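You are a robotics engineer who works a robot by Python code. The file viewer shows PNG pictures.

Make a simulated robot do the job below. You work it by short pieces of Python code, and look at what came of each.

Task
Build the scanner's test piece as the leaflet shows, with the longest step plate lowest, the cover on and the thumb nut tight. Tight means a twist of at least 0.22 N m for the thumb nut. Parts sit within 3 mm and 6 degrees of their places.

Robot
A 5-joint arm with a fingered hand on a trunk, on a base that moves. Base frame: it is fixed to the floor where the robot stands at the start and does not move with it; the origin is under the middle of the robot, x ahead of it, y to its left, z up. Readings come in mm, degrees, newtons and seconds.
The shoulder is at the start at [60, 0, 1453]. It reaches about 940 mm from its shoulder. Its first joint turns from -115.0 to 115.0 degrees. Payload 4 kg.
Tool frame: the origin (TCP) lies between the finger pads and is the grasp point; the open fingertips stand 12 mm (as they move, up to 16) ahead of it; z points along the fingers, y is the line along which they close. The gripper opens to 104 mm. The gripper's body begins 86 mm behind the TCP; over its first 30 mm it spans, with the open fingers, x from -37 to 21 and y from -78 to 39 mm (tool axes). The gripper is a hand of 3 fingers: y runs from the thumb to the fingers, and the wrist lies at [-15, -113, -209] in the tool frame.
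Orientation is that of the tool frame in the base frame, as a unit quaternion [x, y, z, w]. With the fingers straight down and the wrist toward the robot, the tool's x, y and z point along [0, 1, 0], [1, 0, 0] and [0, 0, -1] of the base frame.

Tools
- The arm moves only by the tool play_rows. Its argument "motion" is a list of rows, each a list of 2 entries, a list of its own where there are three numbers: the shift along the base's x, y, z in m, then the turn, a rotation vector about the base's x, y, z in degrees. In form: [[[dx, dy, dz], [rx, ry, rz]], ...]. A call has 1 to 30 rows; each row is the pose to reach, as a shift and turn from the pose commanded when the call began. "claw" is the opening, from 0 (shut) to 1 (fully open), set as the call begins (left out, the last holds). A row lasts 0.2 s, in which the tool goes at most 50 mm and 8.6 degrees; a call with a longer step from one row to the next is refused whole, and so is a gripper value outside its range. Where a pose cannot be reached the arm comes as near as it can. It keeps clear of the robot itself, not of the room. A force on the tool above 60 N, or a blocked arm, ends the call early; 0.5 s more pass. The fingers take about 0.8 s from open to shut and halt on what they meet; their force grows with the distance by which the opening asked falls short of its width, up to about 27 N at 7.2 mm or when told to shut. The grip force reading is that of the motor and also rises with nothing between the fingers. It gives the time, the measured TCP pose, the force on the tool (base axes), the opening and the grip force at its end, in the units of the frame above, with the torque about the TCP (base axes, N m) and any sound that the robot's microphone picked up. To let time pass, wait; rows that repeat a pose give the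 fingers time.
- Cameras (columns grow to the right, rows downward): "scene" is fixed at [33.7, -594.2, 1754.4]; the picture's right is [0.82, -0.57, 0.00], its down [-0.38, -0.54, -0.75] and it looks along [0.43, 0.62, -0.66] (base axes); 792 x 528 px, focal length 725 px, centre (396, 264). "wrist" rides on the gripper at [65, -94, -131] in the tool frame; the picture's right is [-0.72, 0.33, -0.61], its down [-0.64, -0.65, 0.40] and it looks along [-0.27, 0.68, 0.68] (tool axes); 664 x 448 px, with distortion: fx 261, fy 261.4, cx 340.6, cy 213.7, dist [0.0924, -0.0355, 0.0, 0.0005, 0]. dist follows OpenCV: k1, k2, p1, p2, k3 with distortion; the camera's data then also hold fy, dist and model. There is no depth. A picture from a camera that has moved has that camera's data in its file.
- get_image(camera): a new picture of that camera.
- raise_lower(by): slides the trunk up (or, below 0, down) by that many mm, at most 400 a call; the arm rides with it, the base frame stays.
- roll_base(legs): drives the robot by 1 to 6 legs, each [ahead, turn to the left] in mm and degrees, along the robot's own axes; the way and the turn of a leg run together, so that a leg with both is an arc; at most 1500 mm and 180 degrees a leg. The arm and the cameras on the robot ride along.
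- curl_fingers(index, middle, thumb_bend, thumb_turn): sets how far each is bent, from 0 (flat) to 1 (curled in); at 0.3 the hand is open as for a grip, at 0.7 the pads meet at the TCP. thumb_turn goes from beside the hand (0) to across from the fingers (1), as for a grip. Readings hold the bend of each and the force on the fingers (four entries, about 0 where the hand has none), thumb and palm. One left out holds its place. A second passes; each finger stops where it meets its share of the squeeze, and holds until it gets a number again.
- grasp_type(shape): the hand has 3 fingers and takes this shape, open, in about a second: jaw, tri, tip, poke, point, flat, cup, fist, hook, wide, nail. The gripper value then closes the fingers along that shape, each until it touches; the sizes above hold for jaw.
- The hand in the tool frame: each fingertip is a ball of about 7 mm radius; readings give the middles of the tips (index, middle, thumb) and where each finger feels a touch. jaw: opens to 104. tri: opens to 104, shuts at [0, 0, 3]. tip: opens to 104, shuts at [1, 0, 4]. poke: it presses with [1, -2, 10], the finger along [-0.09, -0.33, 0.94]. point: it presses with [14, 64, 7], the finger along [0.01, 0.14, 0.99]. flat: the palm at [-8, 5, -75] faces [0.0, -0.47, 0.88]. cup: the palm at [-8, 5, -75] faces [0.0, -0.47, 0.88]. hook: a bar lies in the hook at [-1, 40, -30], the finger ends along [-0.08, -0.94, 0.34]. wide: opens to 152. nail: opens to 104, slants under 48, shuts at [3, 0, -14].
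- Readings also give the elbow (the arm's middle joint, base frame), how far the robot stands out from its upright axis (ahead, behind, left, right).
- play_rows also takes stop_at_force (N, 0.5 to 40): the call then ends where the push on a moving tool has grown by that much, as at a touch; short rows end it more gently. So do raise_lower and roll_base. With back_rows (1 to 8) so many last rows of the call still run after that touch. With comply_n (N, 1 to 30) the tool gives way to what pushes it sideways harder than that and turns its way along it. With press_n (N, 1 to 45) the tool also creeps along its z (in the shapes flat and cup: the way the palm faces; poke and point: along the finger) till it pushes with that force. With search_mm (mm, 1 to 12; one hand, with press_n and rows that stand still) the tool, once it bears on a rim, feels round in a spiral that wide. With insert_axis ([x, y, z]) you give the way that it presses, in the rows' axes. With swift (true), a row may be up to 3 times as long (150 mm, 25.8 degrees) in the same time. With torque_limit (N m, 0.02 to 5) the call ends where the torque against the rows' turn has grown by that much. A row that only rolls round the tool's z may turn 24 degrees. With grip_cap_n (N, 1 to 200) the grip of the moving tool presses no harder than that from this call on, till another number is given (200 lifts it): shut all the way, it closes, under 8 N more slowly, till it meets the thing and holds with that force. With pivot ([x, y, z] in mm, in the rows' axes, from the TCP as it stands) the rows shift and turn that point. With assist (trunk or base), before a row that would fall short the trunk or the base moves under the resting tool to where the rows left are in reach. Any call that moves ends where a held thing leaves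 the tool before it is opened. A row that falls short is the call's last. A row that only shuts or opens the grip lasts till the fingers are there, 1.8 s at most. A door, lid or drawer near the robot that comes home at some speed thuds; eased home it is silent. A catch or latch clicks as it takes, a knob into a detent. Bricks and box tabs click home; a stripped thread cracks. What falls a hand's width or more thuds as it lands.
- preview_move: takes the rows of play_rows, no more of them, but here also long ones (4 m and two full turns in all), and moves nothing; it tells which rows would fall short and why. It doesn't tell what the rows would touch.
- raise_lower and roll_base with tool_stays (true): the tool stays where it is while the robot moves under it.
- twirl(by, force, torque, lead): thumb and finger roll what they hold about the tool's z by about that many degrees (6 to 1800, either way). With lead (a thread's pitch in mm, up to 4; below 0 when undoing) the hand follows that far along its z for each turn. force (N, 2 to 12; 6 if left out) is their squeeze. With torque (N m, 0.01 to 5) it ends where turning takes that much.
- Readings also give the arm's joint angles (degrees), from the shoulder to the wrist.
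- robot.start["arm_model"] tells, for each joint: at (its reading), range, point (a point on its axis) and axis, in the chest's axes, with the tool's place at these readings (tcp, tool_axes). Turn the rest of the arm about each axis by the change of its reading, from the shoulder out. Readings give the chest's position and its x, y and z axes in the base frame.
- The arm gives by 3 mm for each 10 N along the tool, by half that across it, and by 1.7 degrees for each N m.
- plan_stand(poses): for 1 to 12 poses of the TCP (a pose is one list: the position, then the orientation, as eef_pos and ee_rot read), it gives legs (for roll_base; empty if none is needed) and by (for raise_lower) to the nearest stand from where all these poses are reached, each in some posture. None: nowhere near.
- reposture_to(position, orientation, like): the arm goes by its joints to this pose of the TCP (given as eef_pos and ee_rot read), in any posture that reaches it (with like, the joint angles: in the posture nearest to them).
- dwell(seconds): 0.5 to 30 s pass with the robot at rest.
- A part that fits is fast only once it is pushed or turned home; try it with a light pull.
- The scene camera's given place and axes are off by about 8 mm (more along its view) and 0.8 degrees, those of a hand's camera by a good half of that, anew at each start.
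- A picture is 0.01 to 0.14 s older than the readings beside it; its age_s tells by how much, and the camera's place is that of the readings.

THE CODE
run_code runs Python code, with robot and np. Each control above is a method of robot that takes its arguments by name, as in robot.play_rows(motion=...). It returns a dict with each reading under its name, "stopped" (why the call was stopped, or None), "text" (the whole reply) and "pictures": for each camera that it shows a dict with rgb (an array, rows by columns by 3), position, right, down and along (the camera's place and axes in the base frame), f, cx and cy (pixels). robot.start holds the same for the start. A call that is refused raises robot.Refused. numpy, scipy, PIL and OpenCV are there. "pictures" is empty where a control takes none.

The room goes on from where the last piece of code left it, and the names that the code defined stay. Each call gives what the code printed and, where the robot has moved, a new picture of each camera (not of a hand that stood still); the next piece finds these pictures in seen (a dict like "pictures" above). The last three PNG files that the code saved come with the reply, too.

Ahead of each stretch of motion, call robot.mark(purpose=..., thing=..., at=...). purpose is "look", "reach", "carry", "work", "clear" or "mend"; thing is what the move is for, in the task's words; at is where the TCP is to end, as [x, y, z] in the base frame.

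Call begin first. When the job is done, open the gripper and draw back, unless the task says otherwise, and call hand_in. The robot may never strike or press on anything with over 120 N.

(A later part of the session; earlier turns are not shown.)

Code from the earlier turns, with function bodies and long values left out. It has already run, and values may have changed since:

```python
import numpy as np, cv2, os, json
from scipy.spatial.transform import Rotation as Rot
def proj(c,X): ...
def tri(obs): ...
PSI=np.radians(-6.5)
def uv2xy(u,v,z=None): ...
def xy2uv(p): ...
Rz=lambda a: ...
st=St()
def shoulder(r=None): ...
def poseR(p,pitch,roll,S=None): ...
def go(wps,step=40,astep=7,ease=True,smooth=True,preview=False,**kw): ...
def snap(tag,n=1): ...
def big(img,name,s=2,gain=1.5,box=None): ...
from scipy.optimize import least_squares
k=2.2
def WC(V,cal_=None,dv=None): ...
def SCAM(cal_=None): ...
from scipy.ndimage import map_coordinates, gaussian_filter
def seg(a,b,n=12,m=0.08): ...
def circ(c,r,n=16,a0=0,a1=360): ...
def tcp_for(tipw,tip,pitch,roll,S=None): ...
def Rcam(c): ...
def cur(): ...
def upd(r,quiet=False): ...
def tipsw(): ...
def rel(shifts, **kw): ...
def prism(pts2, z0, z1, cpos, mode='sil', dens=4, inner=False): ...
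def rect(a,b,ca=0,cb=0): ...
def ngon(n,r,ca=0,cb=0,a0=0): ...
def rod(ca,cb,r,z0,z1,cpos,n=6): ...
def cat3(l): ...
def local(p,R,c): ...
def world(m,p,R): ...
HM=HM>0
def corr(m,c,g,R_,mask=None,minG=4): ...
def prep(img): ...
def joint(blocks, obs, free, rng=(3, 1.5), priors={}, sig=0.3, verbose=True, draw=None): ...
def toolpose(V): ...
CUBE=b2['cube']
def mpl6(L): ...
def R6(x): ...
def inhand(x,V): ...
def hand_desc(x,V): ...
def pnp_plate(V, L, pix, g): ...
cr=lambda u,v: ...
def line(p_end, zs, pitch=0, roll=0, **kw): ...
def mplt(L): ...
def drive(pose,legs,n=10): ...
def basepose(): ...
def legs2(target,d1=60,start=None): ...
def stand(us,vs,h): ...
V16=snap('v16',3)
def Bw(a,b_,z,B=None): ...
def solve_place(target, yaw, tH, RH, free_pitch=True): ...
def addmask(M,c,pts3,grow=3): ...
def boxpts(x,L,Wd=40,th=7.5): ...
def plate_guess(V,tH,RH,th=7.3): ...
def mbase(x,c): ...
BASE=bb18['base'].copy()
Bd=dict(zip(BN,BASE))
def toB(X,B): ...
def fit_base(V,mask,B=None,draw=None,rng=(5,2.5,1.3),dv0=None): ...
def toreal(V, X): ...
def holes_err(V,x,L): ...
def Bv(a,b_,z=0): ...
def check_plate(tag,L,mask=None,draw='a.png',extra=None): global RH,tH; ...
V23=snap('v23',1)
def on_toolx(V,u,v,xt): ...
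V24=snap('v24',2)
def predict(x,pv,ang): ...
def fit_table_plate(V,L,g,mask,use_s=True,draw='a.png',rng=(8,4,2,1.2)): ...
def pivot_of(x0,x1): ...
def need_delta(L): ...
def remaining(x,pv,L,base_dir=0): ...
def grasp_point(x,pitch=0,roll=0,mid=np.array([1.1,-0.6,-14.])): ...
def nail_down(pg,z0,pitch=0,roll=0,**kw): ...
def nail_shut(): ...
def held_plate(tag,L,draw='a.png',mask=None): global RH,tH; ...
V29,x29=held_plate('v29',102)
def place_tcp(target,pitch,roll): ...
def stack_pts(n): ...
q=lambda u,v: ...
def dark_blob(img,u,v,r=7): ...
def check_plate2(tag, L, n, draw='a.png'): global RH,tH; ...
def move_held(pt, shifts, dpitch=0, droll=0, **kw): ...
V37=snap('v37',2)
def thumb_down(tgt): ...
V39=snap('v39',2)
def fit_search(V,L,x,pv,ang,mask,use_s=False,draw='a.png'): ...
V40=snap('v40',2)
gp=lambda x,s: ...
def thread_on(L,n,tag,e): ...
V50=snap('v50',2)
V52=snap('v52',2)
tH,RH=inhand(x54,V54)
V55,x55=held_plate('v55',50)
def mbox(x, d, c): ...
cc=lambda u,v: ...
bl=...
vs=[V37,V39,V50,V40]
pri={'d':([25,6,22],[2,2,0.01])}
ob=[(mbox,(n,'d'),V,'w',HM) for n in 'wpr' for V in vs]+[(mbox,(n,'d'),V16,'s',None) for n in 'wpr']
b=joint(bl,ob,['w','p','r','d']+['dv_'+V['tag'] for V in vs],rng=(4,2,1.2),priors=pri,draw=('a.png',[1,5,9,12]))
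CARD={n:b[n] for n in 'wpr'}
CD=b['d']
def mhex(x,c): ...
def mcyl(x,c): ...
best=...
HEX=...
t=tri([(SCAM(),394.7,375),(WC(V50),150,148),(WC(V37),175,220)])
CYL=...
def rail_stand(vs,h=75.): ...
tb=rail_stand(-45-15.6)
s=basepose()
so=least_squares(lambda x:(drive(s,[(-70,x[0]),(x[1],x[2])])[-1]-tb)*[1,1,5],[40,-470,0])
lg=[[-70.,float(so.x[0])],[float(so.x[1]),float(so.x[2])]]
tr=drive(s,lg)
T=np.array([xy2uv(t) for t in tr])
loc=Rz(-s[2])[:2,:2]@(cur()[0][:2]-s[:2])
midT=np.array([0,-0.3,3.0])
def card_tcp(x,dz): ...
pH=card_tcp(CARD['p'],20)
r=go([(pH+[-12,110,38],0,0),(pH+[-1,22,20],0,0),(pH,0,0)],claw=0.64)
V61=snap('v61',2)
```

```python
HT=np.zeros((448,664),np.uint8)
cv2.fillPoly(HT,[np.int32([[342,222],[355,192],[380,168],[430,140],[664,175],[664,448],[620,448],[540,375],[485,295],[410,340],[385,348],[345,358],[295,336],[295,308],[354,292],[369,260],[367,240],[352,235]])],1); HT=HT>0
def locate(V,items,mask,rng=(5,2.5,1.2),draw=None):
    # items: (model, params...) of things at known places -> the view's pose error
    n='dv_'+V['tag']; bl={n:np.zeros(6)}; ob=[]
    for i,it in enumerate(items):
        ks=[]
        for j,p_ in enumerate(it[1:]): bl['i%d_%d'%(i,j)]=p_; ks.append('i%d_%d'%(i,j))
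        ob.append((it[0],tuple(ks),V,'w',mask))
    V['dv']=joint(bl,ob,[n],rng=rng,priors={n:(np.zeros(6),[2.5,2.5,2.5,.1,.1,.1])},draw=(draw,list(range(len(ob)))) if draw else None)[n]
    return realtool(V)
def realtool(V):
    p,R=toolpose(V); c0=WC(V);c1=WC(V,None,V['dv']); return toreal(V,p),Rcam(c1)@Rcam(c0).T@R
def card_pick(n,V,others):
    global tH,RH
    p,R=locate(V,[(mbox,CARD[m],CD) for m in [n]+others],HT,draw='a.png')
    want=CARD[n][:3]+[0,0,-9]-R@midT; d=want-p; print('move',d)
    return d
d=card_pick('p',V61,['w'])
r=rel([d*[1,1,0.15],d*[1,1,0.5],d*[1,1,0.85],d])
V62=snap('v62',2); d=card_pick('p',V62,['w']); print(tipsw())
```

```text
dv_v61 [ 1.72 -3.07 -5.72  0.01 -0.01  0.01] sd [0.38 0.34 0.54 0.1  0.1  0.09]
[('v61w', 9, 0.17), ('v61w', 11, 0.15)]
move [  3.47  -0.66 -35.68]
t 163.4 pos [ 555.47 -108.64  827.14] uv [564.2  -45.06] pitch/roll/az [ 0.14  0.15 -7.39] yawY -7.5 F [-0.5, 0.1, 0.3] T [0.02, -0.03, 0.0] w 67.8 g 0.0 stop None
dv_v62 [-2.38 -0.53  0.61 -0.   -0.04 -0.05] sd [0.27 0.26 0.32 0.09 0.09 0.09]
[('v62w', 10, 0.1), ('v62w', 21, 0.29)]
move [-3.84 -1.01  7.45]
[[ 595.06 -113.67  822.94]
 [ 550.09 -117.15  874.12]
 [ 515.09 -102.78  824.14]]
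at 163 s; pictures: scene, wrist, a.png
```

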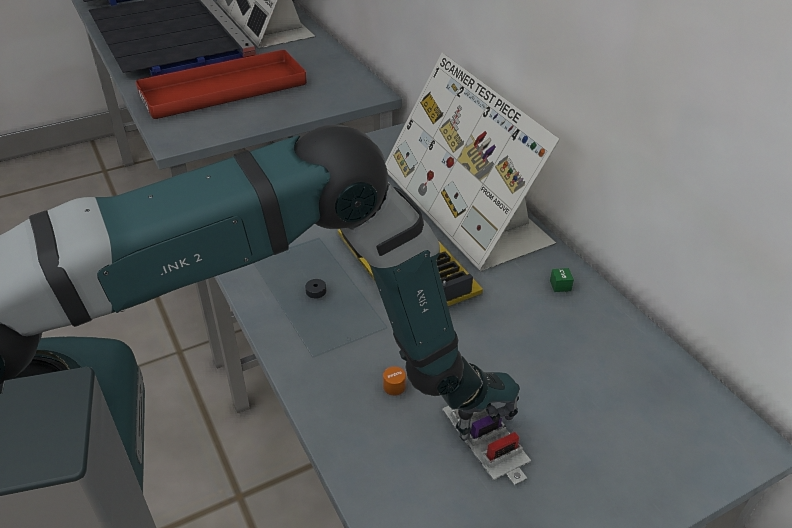

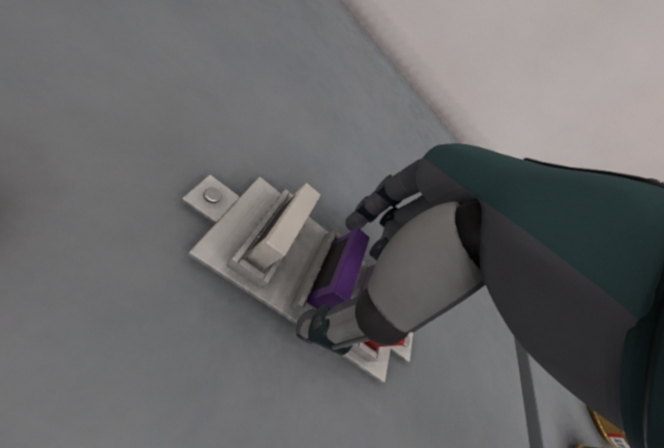

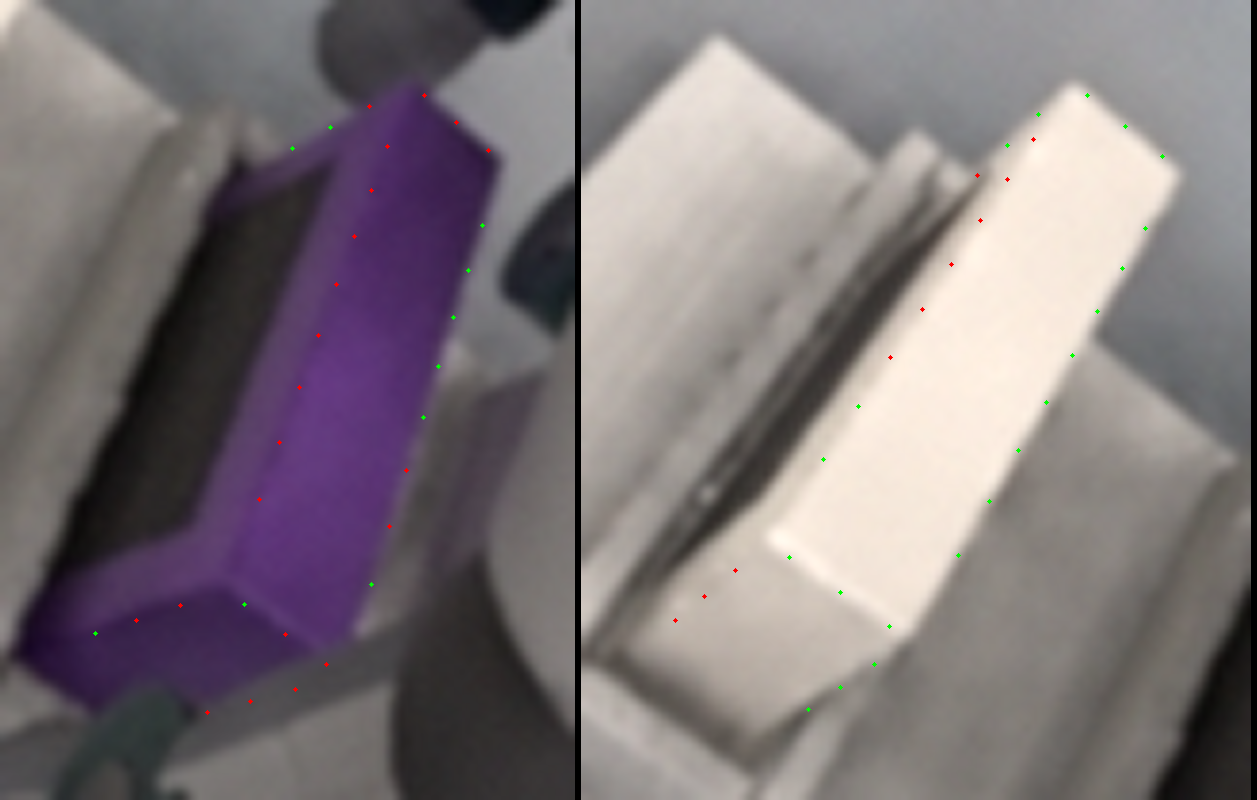

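```python
def thumbmask(kind):
    M=np.zeros((448,664),np.uint8)
    base=[[367,286],[371,268],[384,242],[408,214],[440,200],[425,160],[430,140],[664,175],[664,448],[620,448],[540,375],[485,295]]
    th={'open':[[410,340],[385,348],[345,358],[294,336],[294,308],[325,303],[354,290]],'grip':[[410,336],[385,342],[350,345],[302,322],[302,294],[330,291],[356,284]]}[kind]
    cv2.fillPoly(M,[np.int32(base+th)],1); return M>0
HO=thumbmask('open'); HP=thumbmask('grip')
def edge_score(m,c,g,mask):
    Pn,Tn,vd=m; q=proj(c,Pn); t=proj(c,Pn+0.1*Tn)-q; t/=np.linalg.norm(t,axis=1)[:,None]+1e-12; n=np.stack([-t[:,1],t[:,0]],1); H,Wd=g[0].shape
    ok=vd&(q[:,0]>3)&(q[:,1]>3)&(q[:,0]<Wd-3)&(q[:,1]<H-3)
    if mask is not None: ok&=~mask[np.clip(q[:,1],0,H-1).astype(int),np.clip(q[:,0],0,Wd-1).astype(int)]
    f=lambda Q:np.stack([map_coordinates(g[ch],[Q[:,1]-.5,Q[:,0]-.5],order=1) for ch in range(3)],1)
    d=np.linalg.norm(f(q[ok]+n[ok])-f(q[ok]-n[ok]),axis=1); return np.sqrt(np.minimum(d,40)).sum()
def find_shift(V,items,mask,R_=5,dz=(-1.5,0,1.5),step=1.0):
    c=WC(V); g=prep(V['w']['rgb']); m=cat3([it[0](*it[1:],c) for it in items]); best=(-1,)
    for dx in np.arange(-R_,R_+.1,step):
        for dy in np.arange(-R_,R_+.1,step):
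            for z in dz:
                s=edge_score((m[0]+[dx,dy,z],m[1],m[2]),c,g,mask)
                if s>best[0]: best=(s,np.array([dx,dy,z]))
    return best[1]
def seen_shift(V,items,mask,draw='a.png',R_=5,sz=1.0):
    # where the things appear, less where they are known to be (in the view's own readings)
    s0=find_shift(V,items,mask,R_)
    def mk(it):
        def f(s,c):
            m=it[0](*it[1:],c); return m[0]+s,m[1],m[2]
        return f
    return joint({'s':s0},[(mk(it),'s',V,'w',mask) for it in items],['s'],rng=(2,1.2),priors={'s':([0,0,0],[4,4,sz])},draw=(draw,list(range(len(items)))) if draw else None)['s']
def mbox(x,d,c):
    R=R6(x); m=prism(rect(d[0],d[1]),-d[2],0,local(x[:3],R,c),'vis',[10,4,10,4]); keep=m[0][:,2]>-d[2]+0.01
    return world((m[0],m[1],m[2]&keep),x[:3],R)
for V in (V61,V62):
    s=seen_shift(V,[(mbox,CARD['p'],CD)],HO,draw='a.png' if V is V61 else 'b.png'); p,R=toolpose(V); print(s,'card top in tool',R.T@(CARD['p'][:3]+s-p))
```

```text
s [-1.67 -3.    0.32] sd [0.32 0.28 0.54]
[('v61w', 31, 0.23)]
[-1.67 -3.    0.32] card top in tool [-1.07  0.56 23.21]
s [ 1.75 -3.3  -0.  ] sd [0.42 0.4  0.51]
[('v62w', 16, 0.1)]
[ 1.75 -3.3  -0.  ] card top in tool [ -2.56  -1.83 -11.74]
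at 163 s; pictures: a.png, b.png
```

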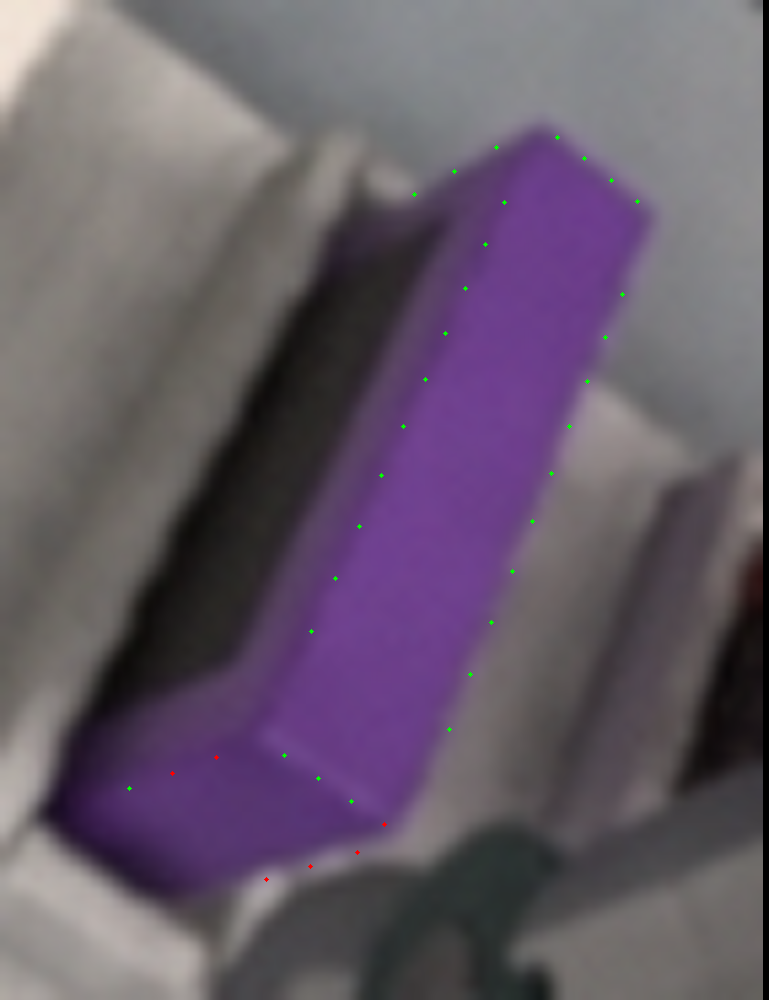

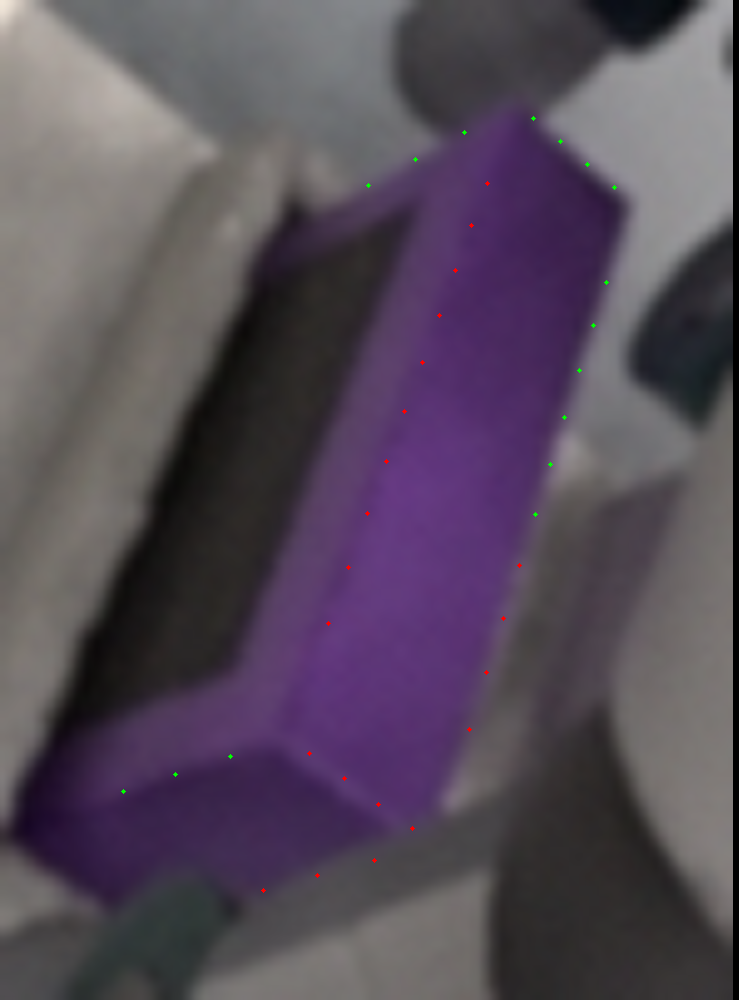

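```python
import functools
_corr0=corr
def corr(m,c,g,R_,mask=None,minG=None): return _corr0(m,c,g,R_,mask,MING[0] if minG is None else minG)
MING=[2.0]
for V in (V61,V62):
    g=CARD['p']+[0,-2,-1,0,0,0]
    b=joint({'p':g,'d':CD},[(mbox,('p','d'),V,'w',HO)],[('p',[0,1,2,3]),('d',[1])],rng=(3.5,2.5,2,1.2),priors={'p':(g,[4,4,3,2,1,1])},draw=('a.png' if V is V61 else 'b.png',[0]))
    p,R=toolpose(V); print('card top in tool',R.T@(b['p'][:3]-p),p)
```

```text
p [ 549.61 -108.72  841.17   -6.28    0.21   -0.27] sd [0.39 0.35 0.68 0.34]
d [24.67  7.29 22.  ] sd [0.07]
[('v61w', 26, 0.16)]
card top in tool [ 1.22 -0.1  22.19] [ 549.5  -109.92  863.36]
p [ 553.6  -111.58  839.62   -5.87    0.21   -0.27] sd [0.6  0.54 0.73 0.34]
d [24.67  5.62 22.  ] sd [0.08]
[('v62w', 24, 0.1)]
card top in tool [ -2.75  -1.6  -11.53] [ 555.58 -109.06  828.1 ]
at 163 s; pictures: a.png, b.png
```

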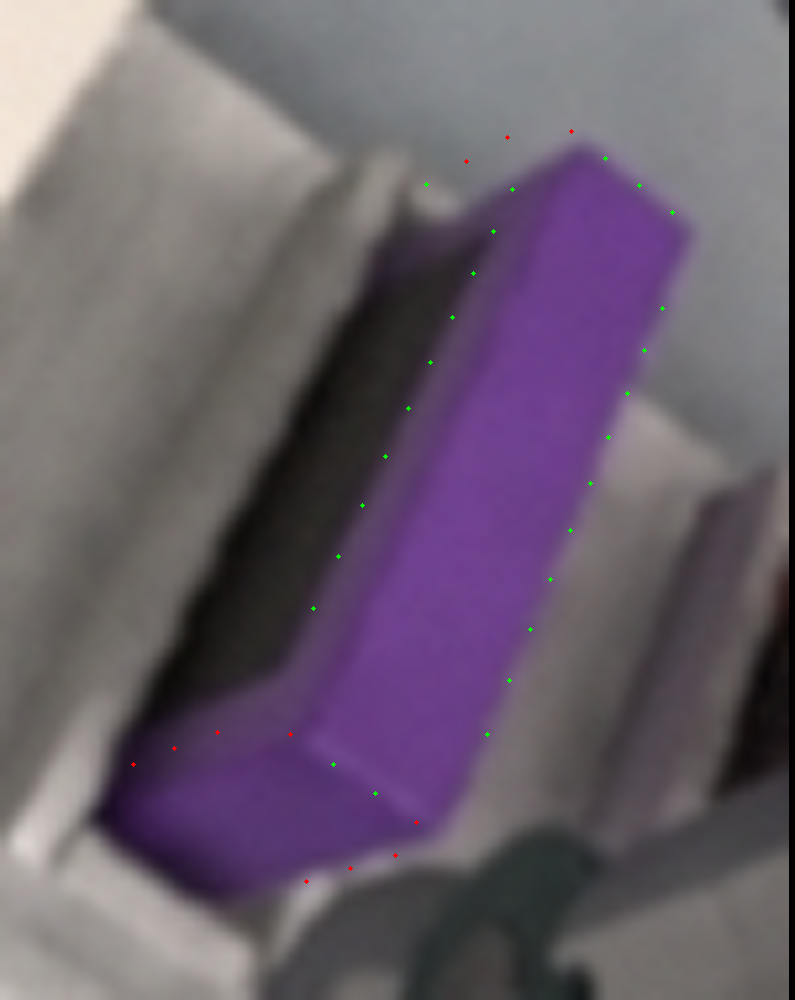

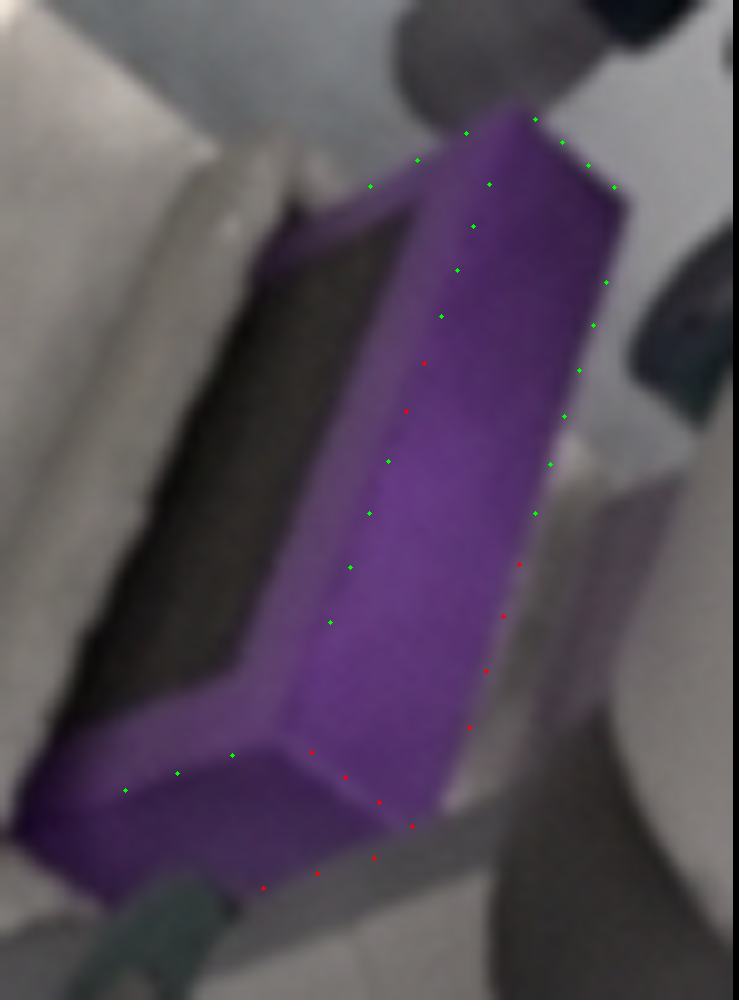

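```python
def mcard(x,d,c):
    # d: half length, half thickness, height that shows, window half length, window top below the top
    R=R6(x); cp=local(x[:3],R,c); m=prism(rect(d[0],d[1]),-d[2],0,cp,'vis',[10,4,10,4]); l=[(m[0],m[1],m[2]&(m[0][:,2]>-d[2]+0.01))]
    for s in(1,-1):
        vis=cp[1]*s>25; y=s*d[1]
        l.append(seg([-d[3],y,-d[4]],[d[3],y,-d[4]],8,.1)+(np.full(8,vis),))
        for e_ in(1,-1): l.append(seg([e_*d[3],y,-d[4]],[e_*d[3],y,-d[2]],3,.25)+(np.full(3,vis),))
    return world(cat3(l),x[:3],R)
MING[0]=3
d0=np.r_[CD,19,5.5]
b=joint({'p':np.r_[553.4,-111.4,839.8,-5.8,0,0],'q':np.r_[550,-111,840,-5.8,0,0],'w':CARD['w']*[1,1,1,1,0,0],'d':d0},[(mcard,('p','d'),V62,'w',HO),(mcard,('q','d'),V61,'w',HO),(mcard,('w','d'),V39,'w',HO)],[('p',[0,1,2,3]),('q',[0,1,2,3]),('w',[0,1,2,3]),('d',[0,1,3,4])],rng=(2,1.5,1.2),priors={'d':(d0,[.5,.3,1,2,2])},draw=('a.png',[0,1,2])); CD5=b['d']
p,R=toolpose(V62); t=R.T@(b['p'][:3]-p); print(t)
d=R@(t-[0.3,-0.3,-6.3]); r=rel([d*0.6,d])
r=upd(robot.play_rows(motion=[[[0,0,0],[0,0,0]]]*2,claw=0,grip_cap_n=10)); print(r['finger forces'],r['fingertips'])
V63=snap('v63',2); big(V63['w']['rgb'],'b.png',6,box=(270,180,420,360))
```

```text
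p [ 551.01 -109.07  842.69   -6.62    0.      0.  ] sd [1.55 1.5  2.19 0.22]
q [ 549.13 -109.94  841.79   -6.91    0.      0.  ] sd [1.63 1.5  2.87 0.24]
w [554.59 -60.54 841.68  -6.51  -0.    -0.  ] sd [1.56 1.85 1.67 0.21]
d [24.61  5.77 22.   18.53  7.26] sd [0.46 0.11 0.36 0.17]
[('v62w', 37, 0.1), ('v61w', 44, 0.2), ('v39w', 46, 0.11)]
[ -0.59  -4.49 -14.6 ]
t 164.3 pos [ 551.05 -109.82  835.66] uv [559.94 -46.73] pitch/roll/az [ 0.21 -0.03 -7.56] yawY -7.6 F [0.3, -0.9, 1.1] T [-0.01, 0.02, 0.01] w 67.8 g 0.0 stop None
t 166.2 pos [ 550.78 -109.11  835.57] uv [559.59 -46.06] pitch/roll/az [ 0.22  0.02 -7.49] yawY -7.5 F [1.2, -0.9, 0.1] T [0.03, -0.02, 0.01] w 44.8 g 10.1 stop None
   ['mean force: [0.72, -0.15, -0.03]', 'touch: [[-0.4, 23.3, 3.9], -, [0.2, -26.1, 3.0]]']
[9.9, 0.0, 0.0, 0.0, 8.6, 0.0] [[0.0, 29.0, 3.6], [-9.7, -2.8, -53.6], [0.0, -31.0, 2.7]]
at 166 s; pictures: scene, wrist, a.png, b.png
```

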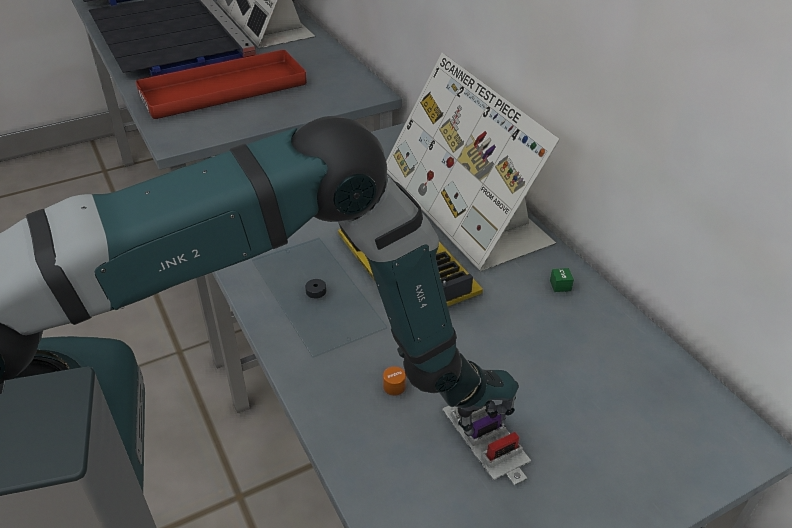

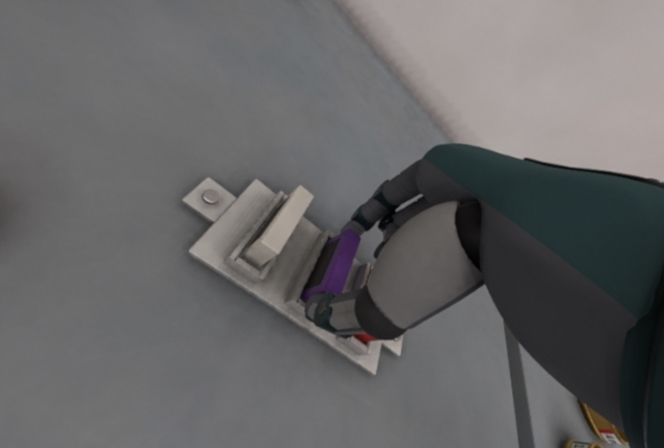

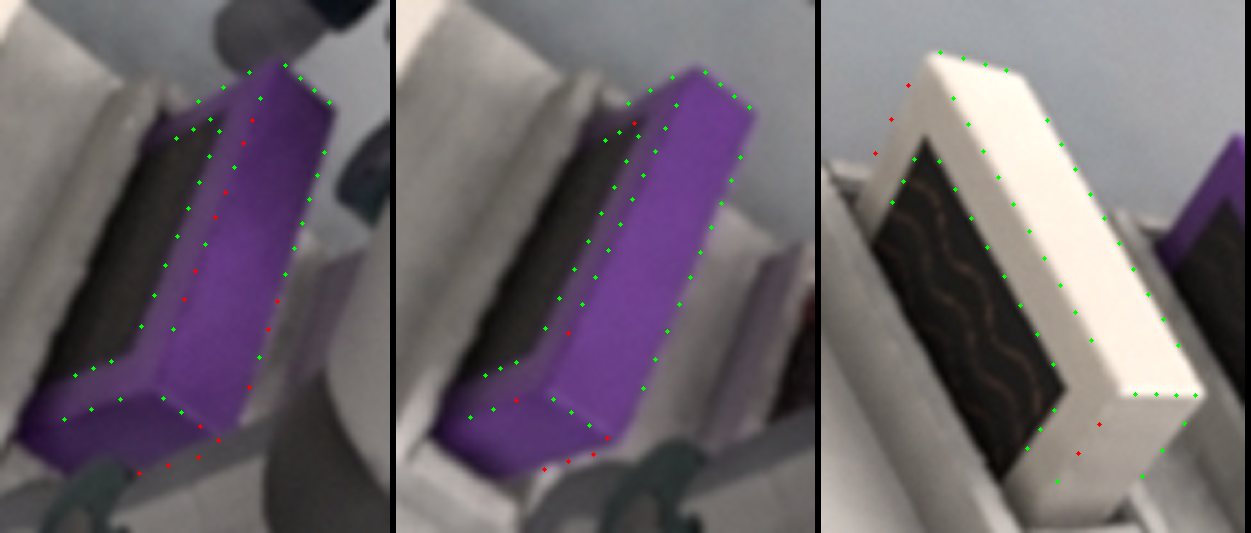

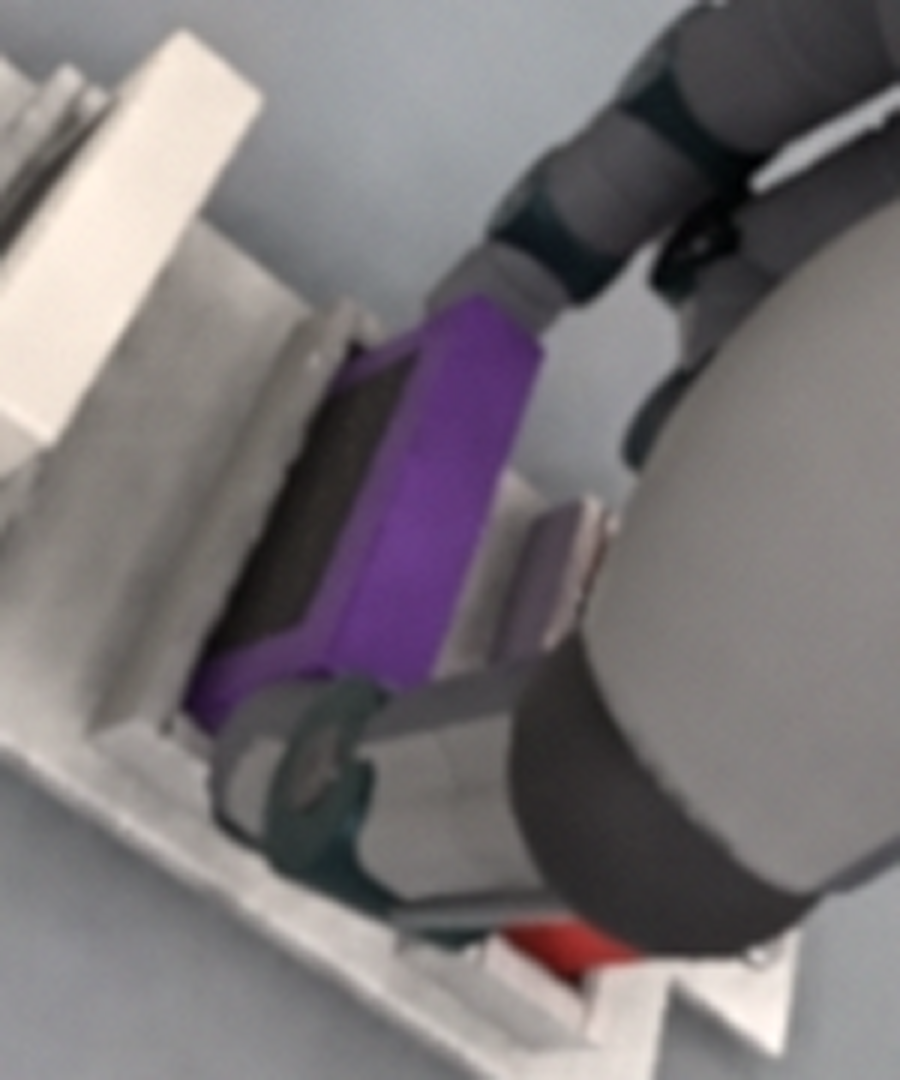

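```python
import re
def touches(r=None):
    r=r or st.r; m=[l for l in r['text'].split('\n') if l.startswith('touch')]
    return eval(m[0].split(':',1)[1].replace('-,','None,').replace(', -]',', None]')) if m else None
RUP=np.array([[0,1,0],[1,0,0],[0,0,-1.]])   # part's x along tool y, part's z up
def held_pose(h): return h[:3],Rot.from_rotvec(np.radians(h[3:6])).as_matrix()@RUP
def x_from(p,Rp):
    rv=np.cross([0,0,1],Rp[:,2]); rv*=np.arcsin(np.linalg.norm(rv))/max(np.linalg.norm(rv),1e-12); Ry_=Rot.from_rotvec(rv).as_matrix().T@Rp
    return np.r_[p,np.degrees(np.arctan2(Ry_[1,0],Ry_[0,0])),np.degrees(rv[:2])]
def held_fit(V,model,dims,h0,sd,mask,draw='a.png',rng=(2.5,1.6,1.2),search=True):
    p,R=toolpose(V)
    def f(h,c):
        t,Rh=held_pose(h); return model(x_from(p+R@t,R@Rh),dims,c)
    h=np.array(h0,float)
    if search:
        c=WC(V);g=prep(V['w']['rgb']);best=(-1,)
        for dx in np.arange(-3,3.1,1):
            for dz in np.arange(-4,4.1,1):
                hh=h+[dx,0,dz,0,0,0]; s=edge_score(f(hh,c),c,g,mask)
                if s>best[0]: best=(s,hh)
        h=best[1]
    return joint({'h':h},[(f,'h',V,'w',mask)],['h'],rng=rng,priors={'h':(h0,sd)},draw=(draw,[0]) if draw else None)['h']
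CD5=np.array([24.8,5.8,22,18.7,7.3])
tc=touches(); yc=(tc[0][1]+tc[2][1])/2
h=held_fit(V63,mcard,CD5,[0,yc,-5,0,0,0],[2,.3,3,1,1,2],HP,draw='b.png')
print('card top z',toolpose(V63)[0][2]-h[2])
robot.mark(purpose='carry',thing='purple card',at=[722,193,844])
r=rel([[0,0,z] for z in (3,9,18,34,54,68,72)]); print(r['finger forces'],r['fingertips'])
V64=snap('v64',3)
CDH=CD5.copy(); CDH[2]=27
h=held_fit(V64,mcard,CDH,h,[1,.3,1,2,3,2],HP,search=False); big(V64['w']['rgb'],'c.png',6,box=(270,180,420,360))
```

```text
h [ 0.11 -1.48 -4.78 -0.29  0.09 -1.09] sd [0.24 0.27 0.43 0.66 0.63 0.3 ]
[('v63w', 30, 0.1)]
card top z 840.1984862137322
t 167.9 pos [ 550.44 -109.92  907.37] uv [559.34 -46.9 ] pitch/roll/az [ 0.15 -0.04 -7.57] yawY -7.6 F [0.2, 0.6, 0.1] T [0.0, 0.04, -0.01] w 44.8 g 9.8 stop None
   ['touch: [[-0.1, 23.9, 3.7], -, [-0.3, -25.7, 2.8]]']
[9.4, 0.1, 0.0, 0.0, 9.4, 0.0] [[0.7, 28.2, 4.0], [-9.2, -3.2, -59.1], [0.0, -31.0, 2.7]]
h [-0.   -1.7  -4.46 -0.05  0.5  -1.53] sd [0.24 0.26 0.42 0.74 0.6  0.33]
[('v64w', 32, 0.11)]
at 168 s; pictures: scene, wrist, b.png, a.png, c.png
```

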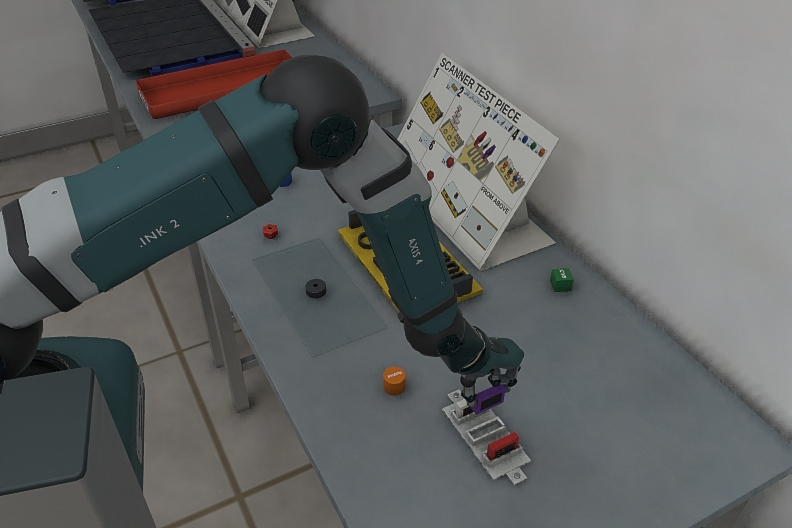

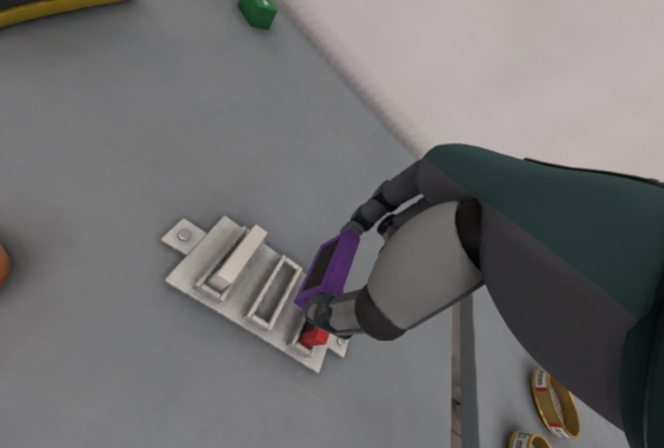

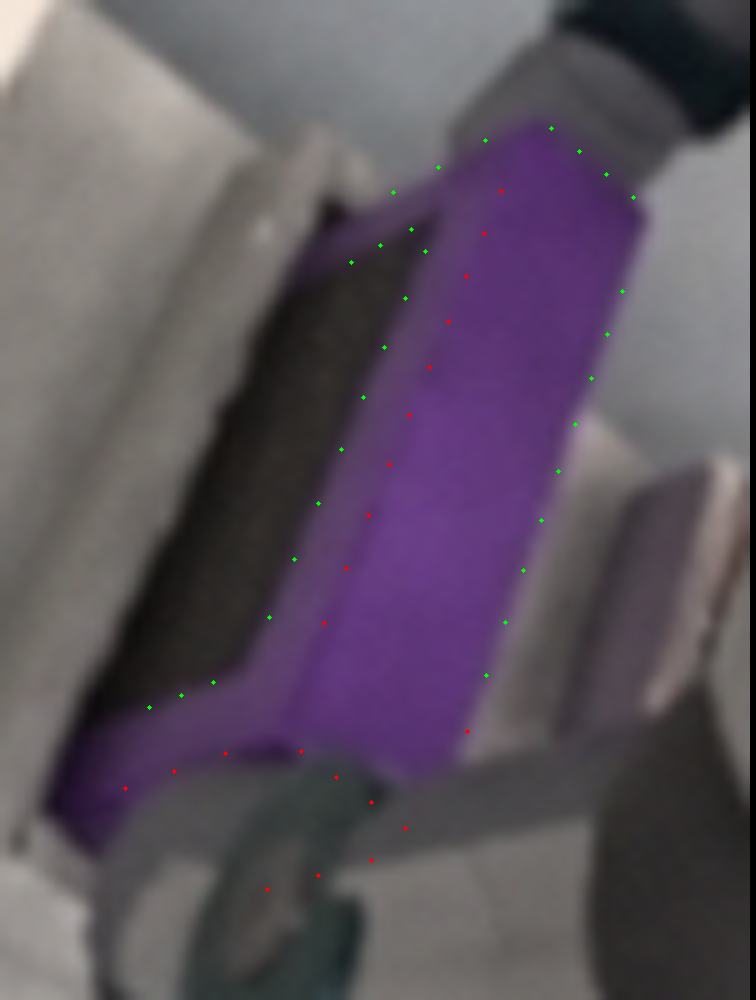

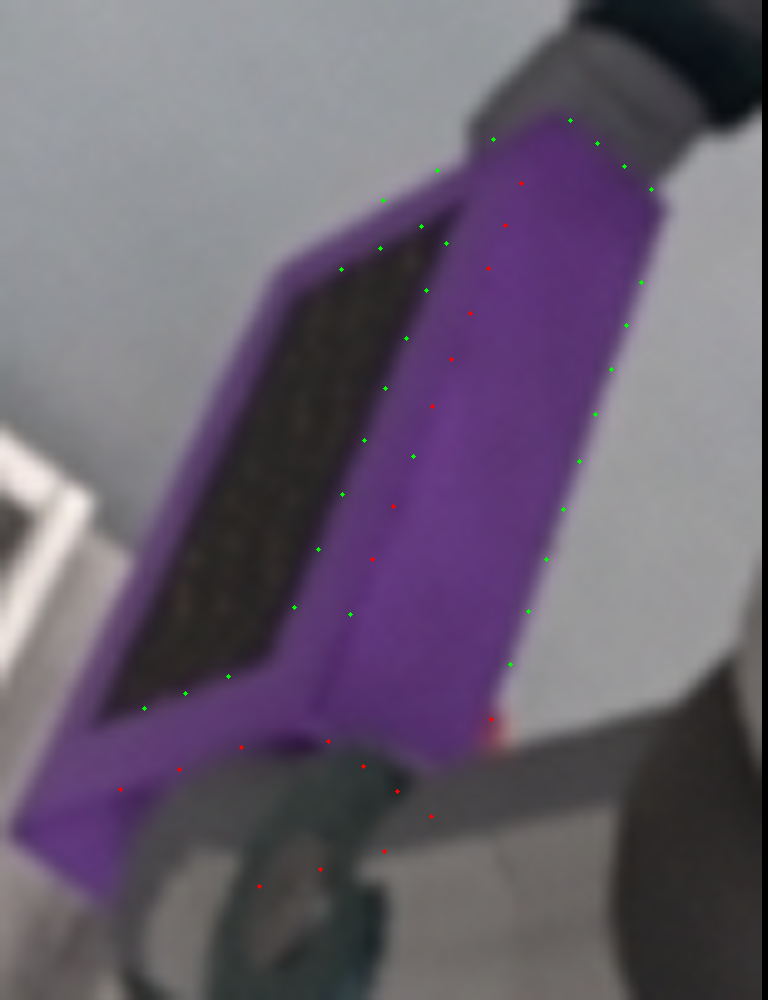

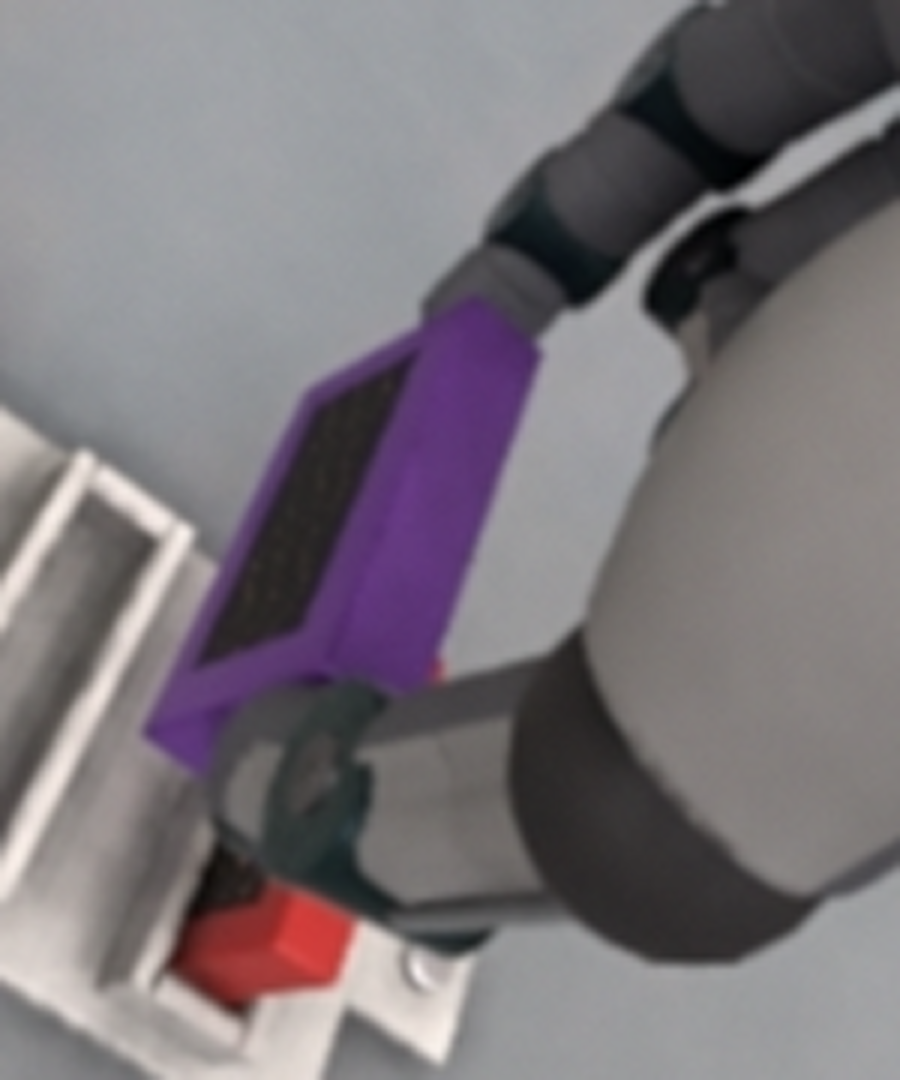

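```python
def mcardF(x,d,c):
    R=R6(x); cp=local(x[:3],R,c); l=[prism(rect(d[0],d[1]),-d[2],0,cp,'vis',[10,4,10,4])]
    for s in(1,-1):
        vis=cp[1]*s>25; y=s*d[1]
        for z in(d[4],d[2]-d[5]): l.append(seg([-d[3],y,-z],[d[3],y,-z],8,.1)+(np.full(8,vis),))
        for e_ in(1,-1): l.append(seg([e_*d[3],y,-d[4]],[e_*d[3],y,-d[2]+d[5]],4,.2)+(np.full(4,vis),))
    return world(cat3(l),x[:3],R)
p,R=toolpose(V64); d0=np.array([24.8,5.8,36,18.7,7.3,7.])
b=joint({'h':h,'d':d0},[((lambda h,d,c:mcardF(x_from(p+R@held_pose(h)[0],R@held_pose(h)[1]),d,c)),('h','d'),V64,'w',HP)],['h',('d',[2,5])],rng=(2.5,1.6,1.2),priors={'h':([0,-1.5,-4.7,0,0,-1.3],[.5,.3,.5,.7,.7,1]),'d':(d0,3)},draw=('a.png',[0])); CDF=b['d']; h=b['h']
def slot_xyz(i,z): return Bw(Bd['la'],Bd['lb']+i*Bd['ld'],z)
def drive_for(target,yaw,h):
    # how far to drive straight so that the held part has that yaw at the target
    t,Rh=held_pose(h); s=basepose(); dirn=np.array([np.cos(np.radians(s[2])),np.sin(np.radians(s[2])),0])
    def f(d):
        S=shoulder()+dirn*d[0]; p=tcp_for(target,t,0,0,S); Rp=poseR(p,0,0,S)[0]@Rh; return [np.degrees(np.arctan2(Rp[1,0],Rp[0,0]))-yaw]
    return float(least_squares(f,[300.]).x[0])
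dd=drive_for(slot_xyz(2,870),BASE[3],h); print(dd)
r=upd(robot.roll_base(legs=[[dd,0]])); print(basepose(),xy2uv(shoulder()))
assert r['stopped'] is None and r['width']>42
tH,RH=held_pose(h); pT=tcp_for(slot_xyz(2,BASE[2]+11.4+CDF[2]+9),tH,0,0); print(pT,poseR(pT,0,0)[1])
r=go([(pT+[-8,0,26],0,0),(pT,0,0)],step=22)
V65=snap('v65',3); big(V65['w']['rgb'],'b.png',2.2)
```

```text
h [ 0.2  -1.7  -4.69  0.41 -0.51 -1.12] sd [0.16 0.23 0.28 0.46 0.32 0.23]
d [24.8   5.8  35.43 18.7   7.3   5.76] sd [0.44 0.28]
[('v64w', 53, 0.1)]
331.94684043615325
t 170.4 pos [669.46 200.4  908.16] uv [642.47 274.9 ] pitch/roll/az [ 0.17 -0.26 -7.93] yawY -7.7 F [-1.1, 0.3, 0.5] T [-0.02, 0.03, 0.02] w 44.8 g 10.2 stop None
   ['touch: [[-0.2, 23.8, 3.9], -, [-0.2, -25.5, 2.4]]']
[ 80.   208.05  69.02] [ 71.43 273.97]
[723.25 192.43 866.75] -7.966181047841738
t 171.9 pos [721.2 190.4 865.6] uv [695.01 270.82] pitch/roll/az [-0.11  0.3  -7.92] yawY -8.2 F [-0.9, -0.1, 0.2] T [-0.01, -0.02, 0.02] w 44.8 g 10.1 stop None
   ['touch: [[-0.1, 24.4, 3.6], -, [-0.4, -26.1, 3.3]]']
at 172 s; pictures: scene, wrist, a.png, b.png
```

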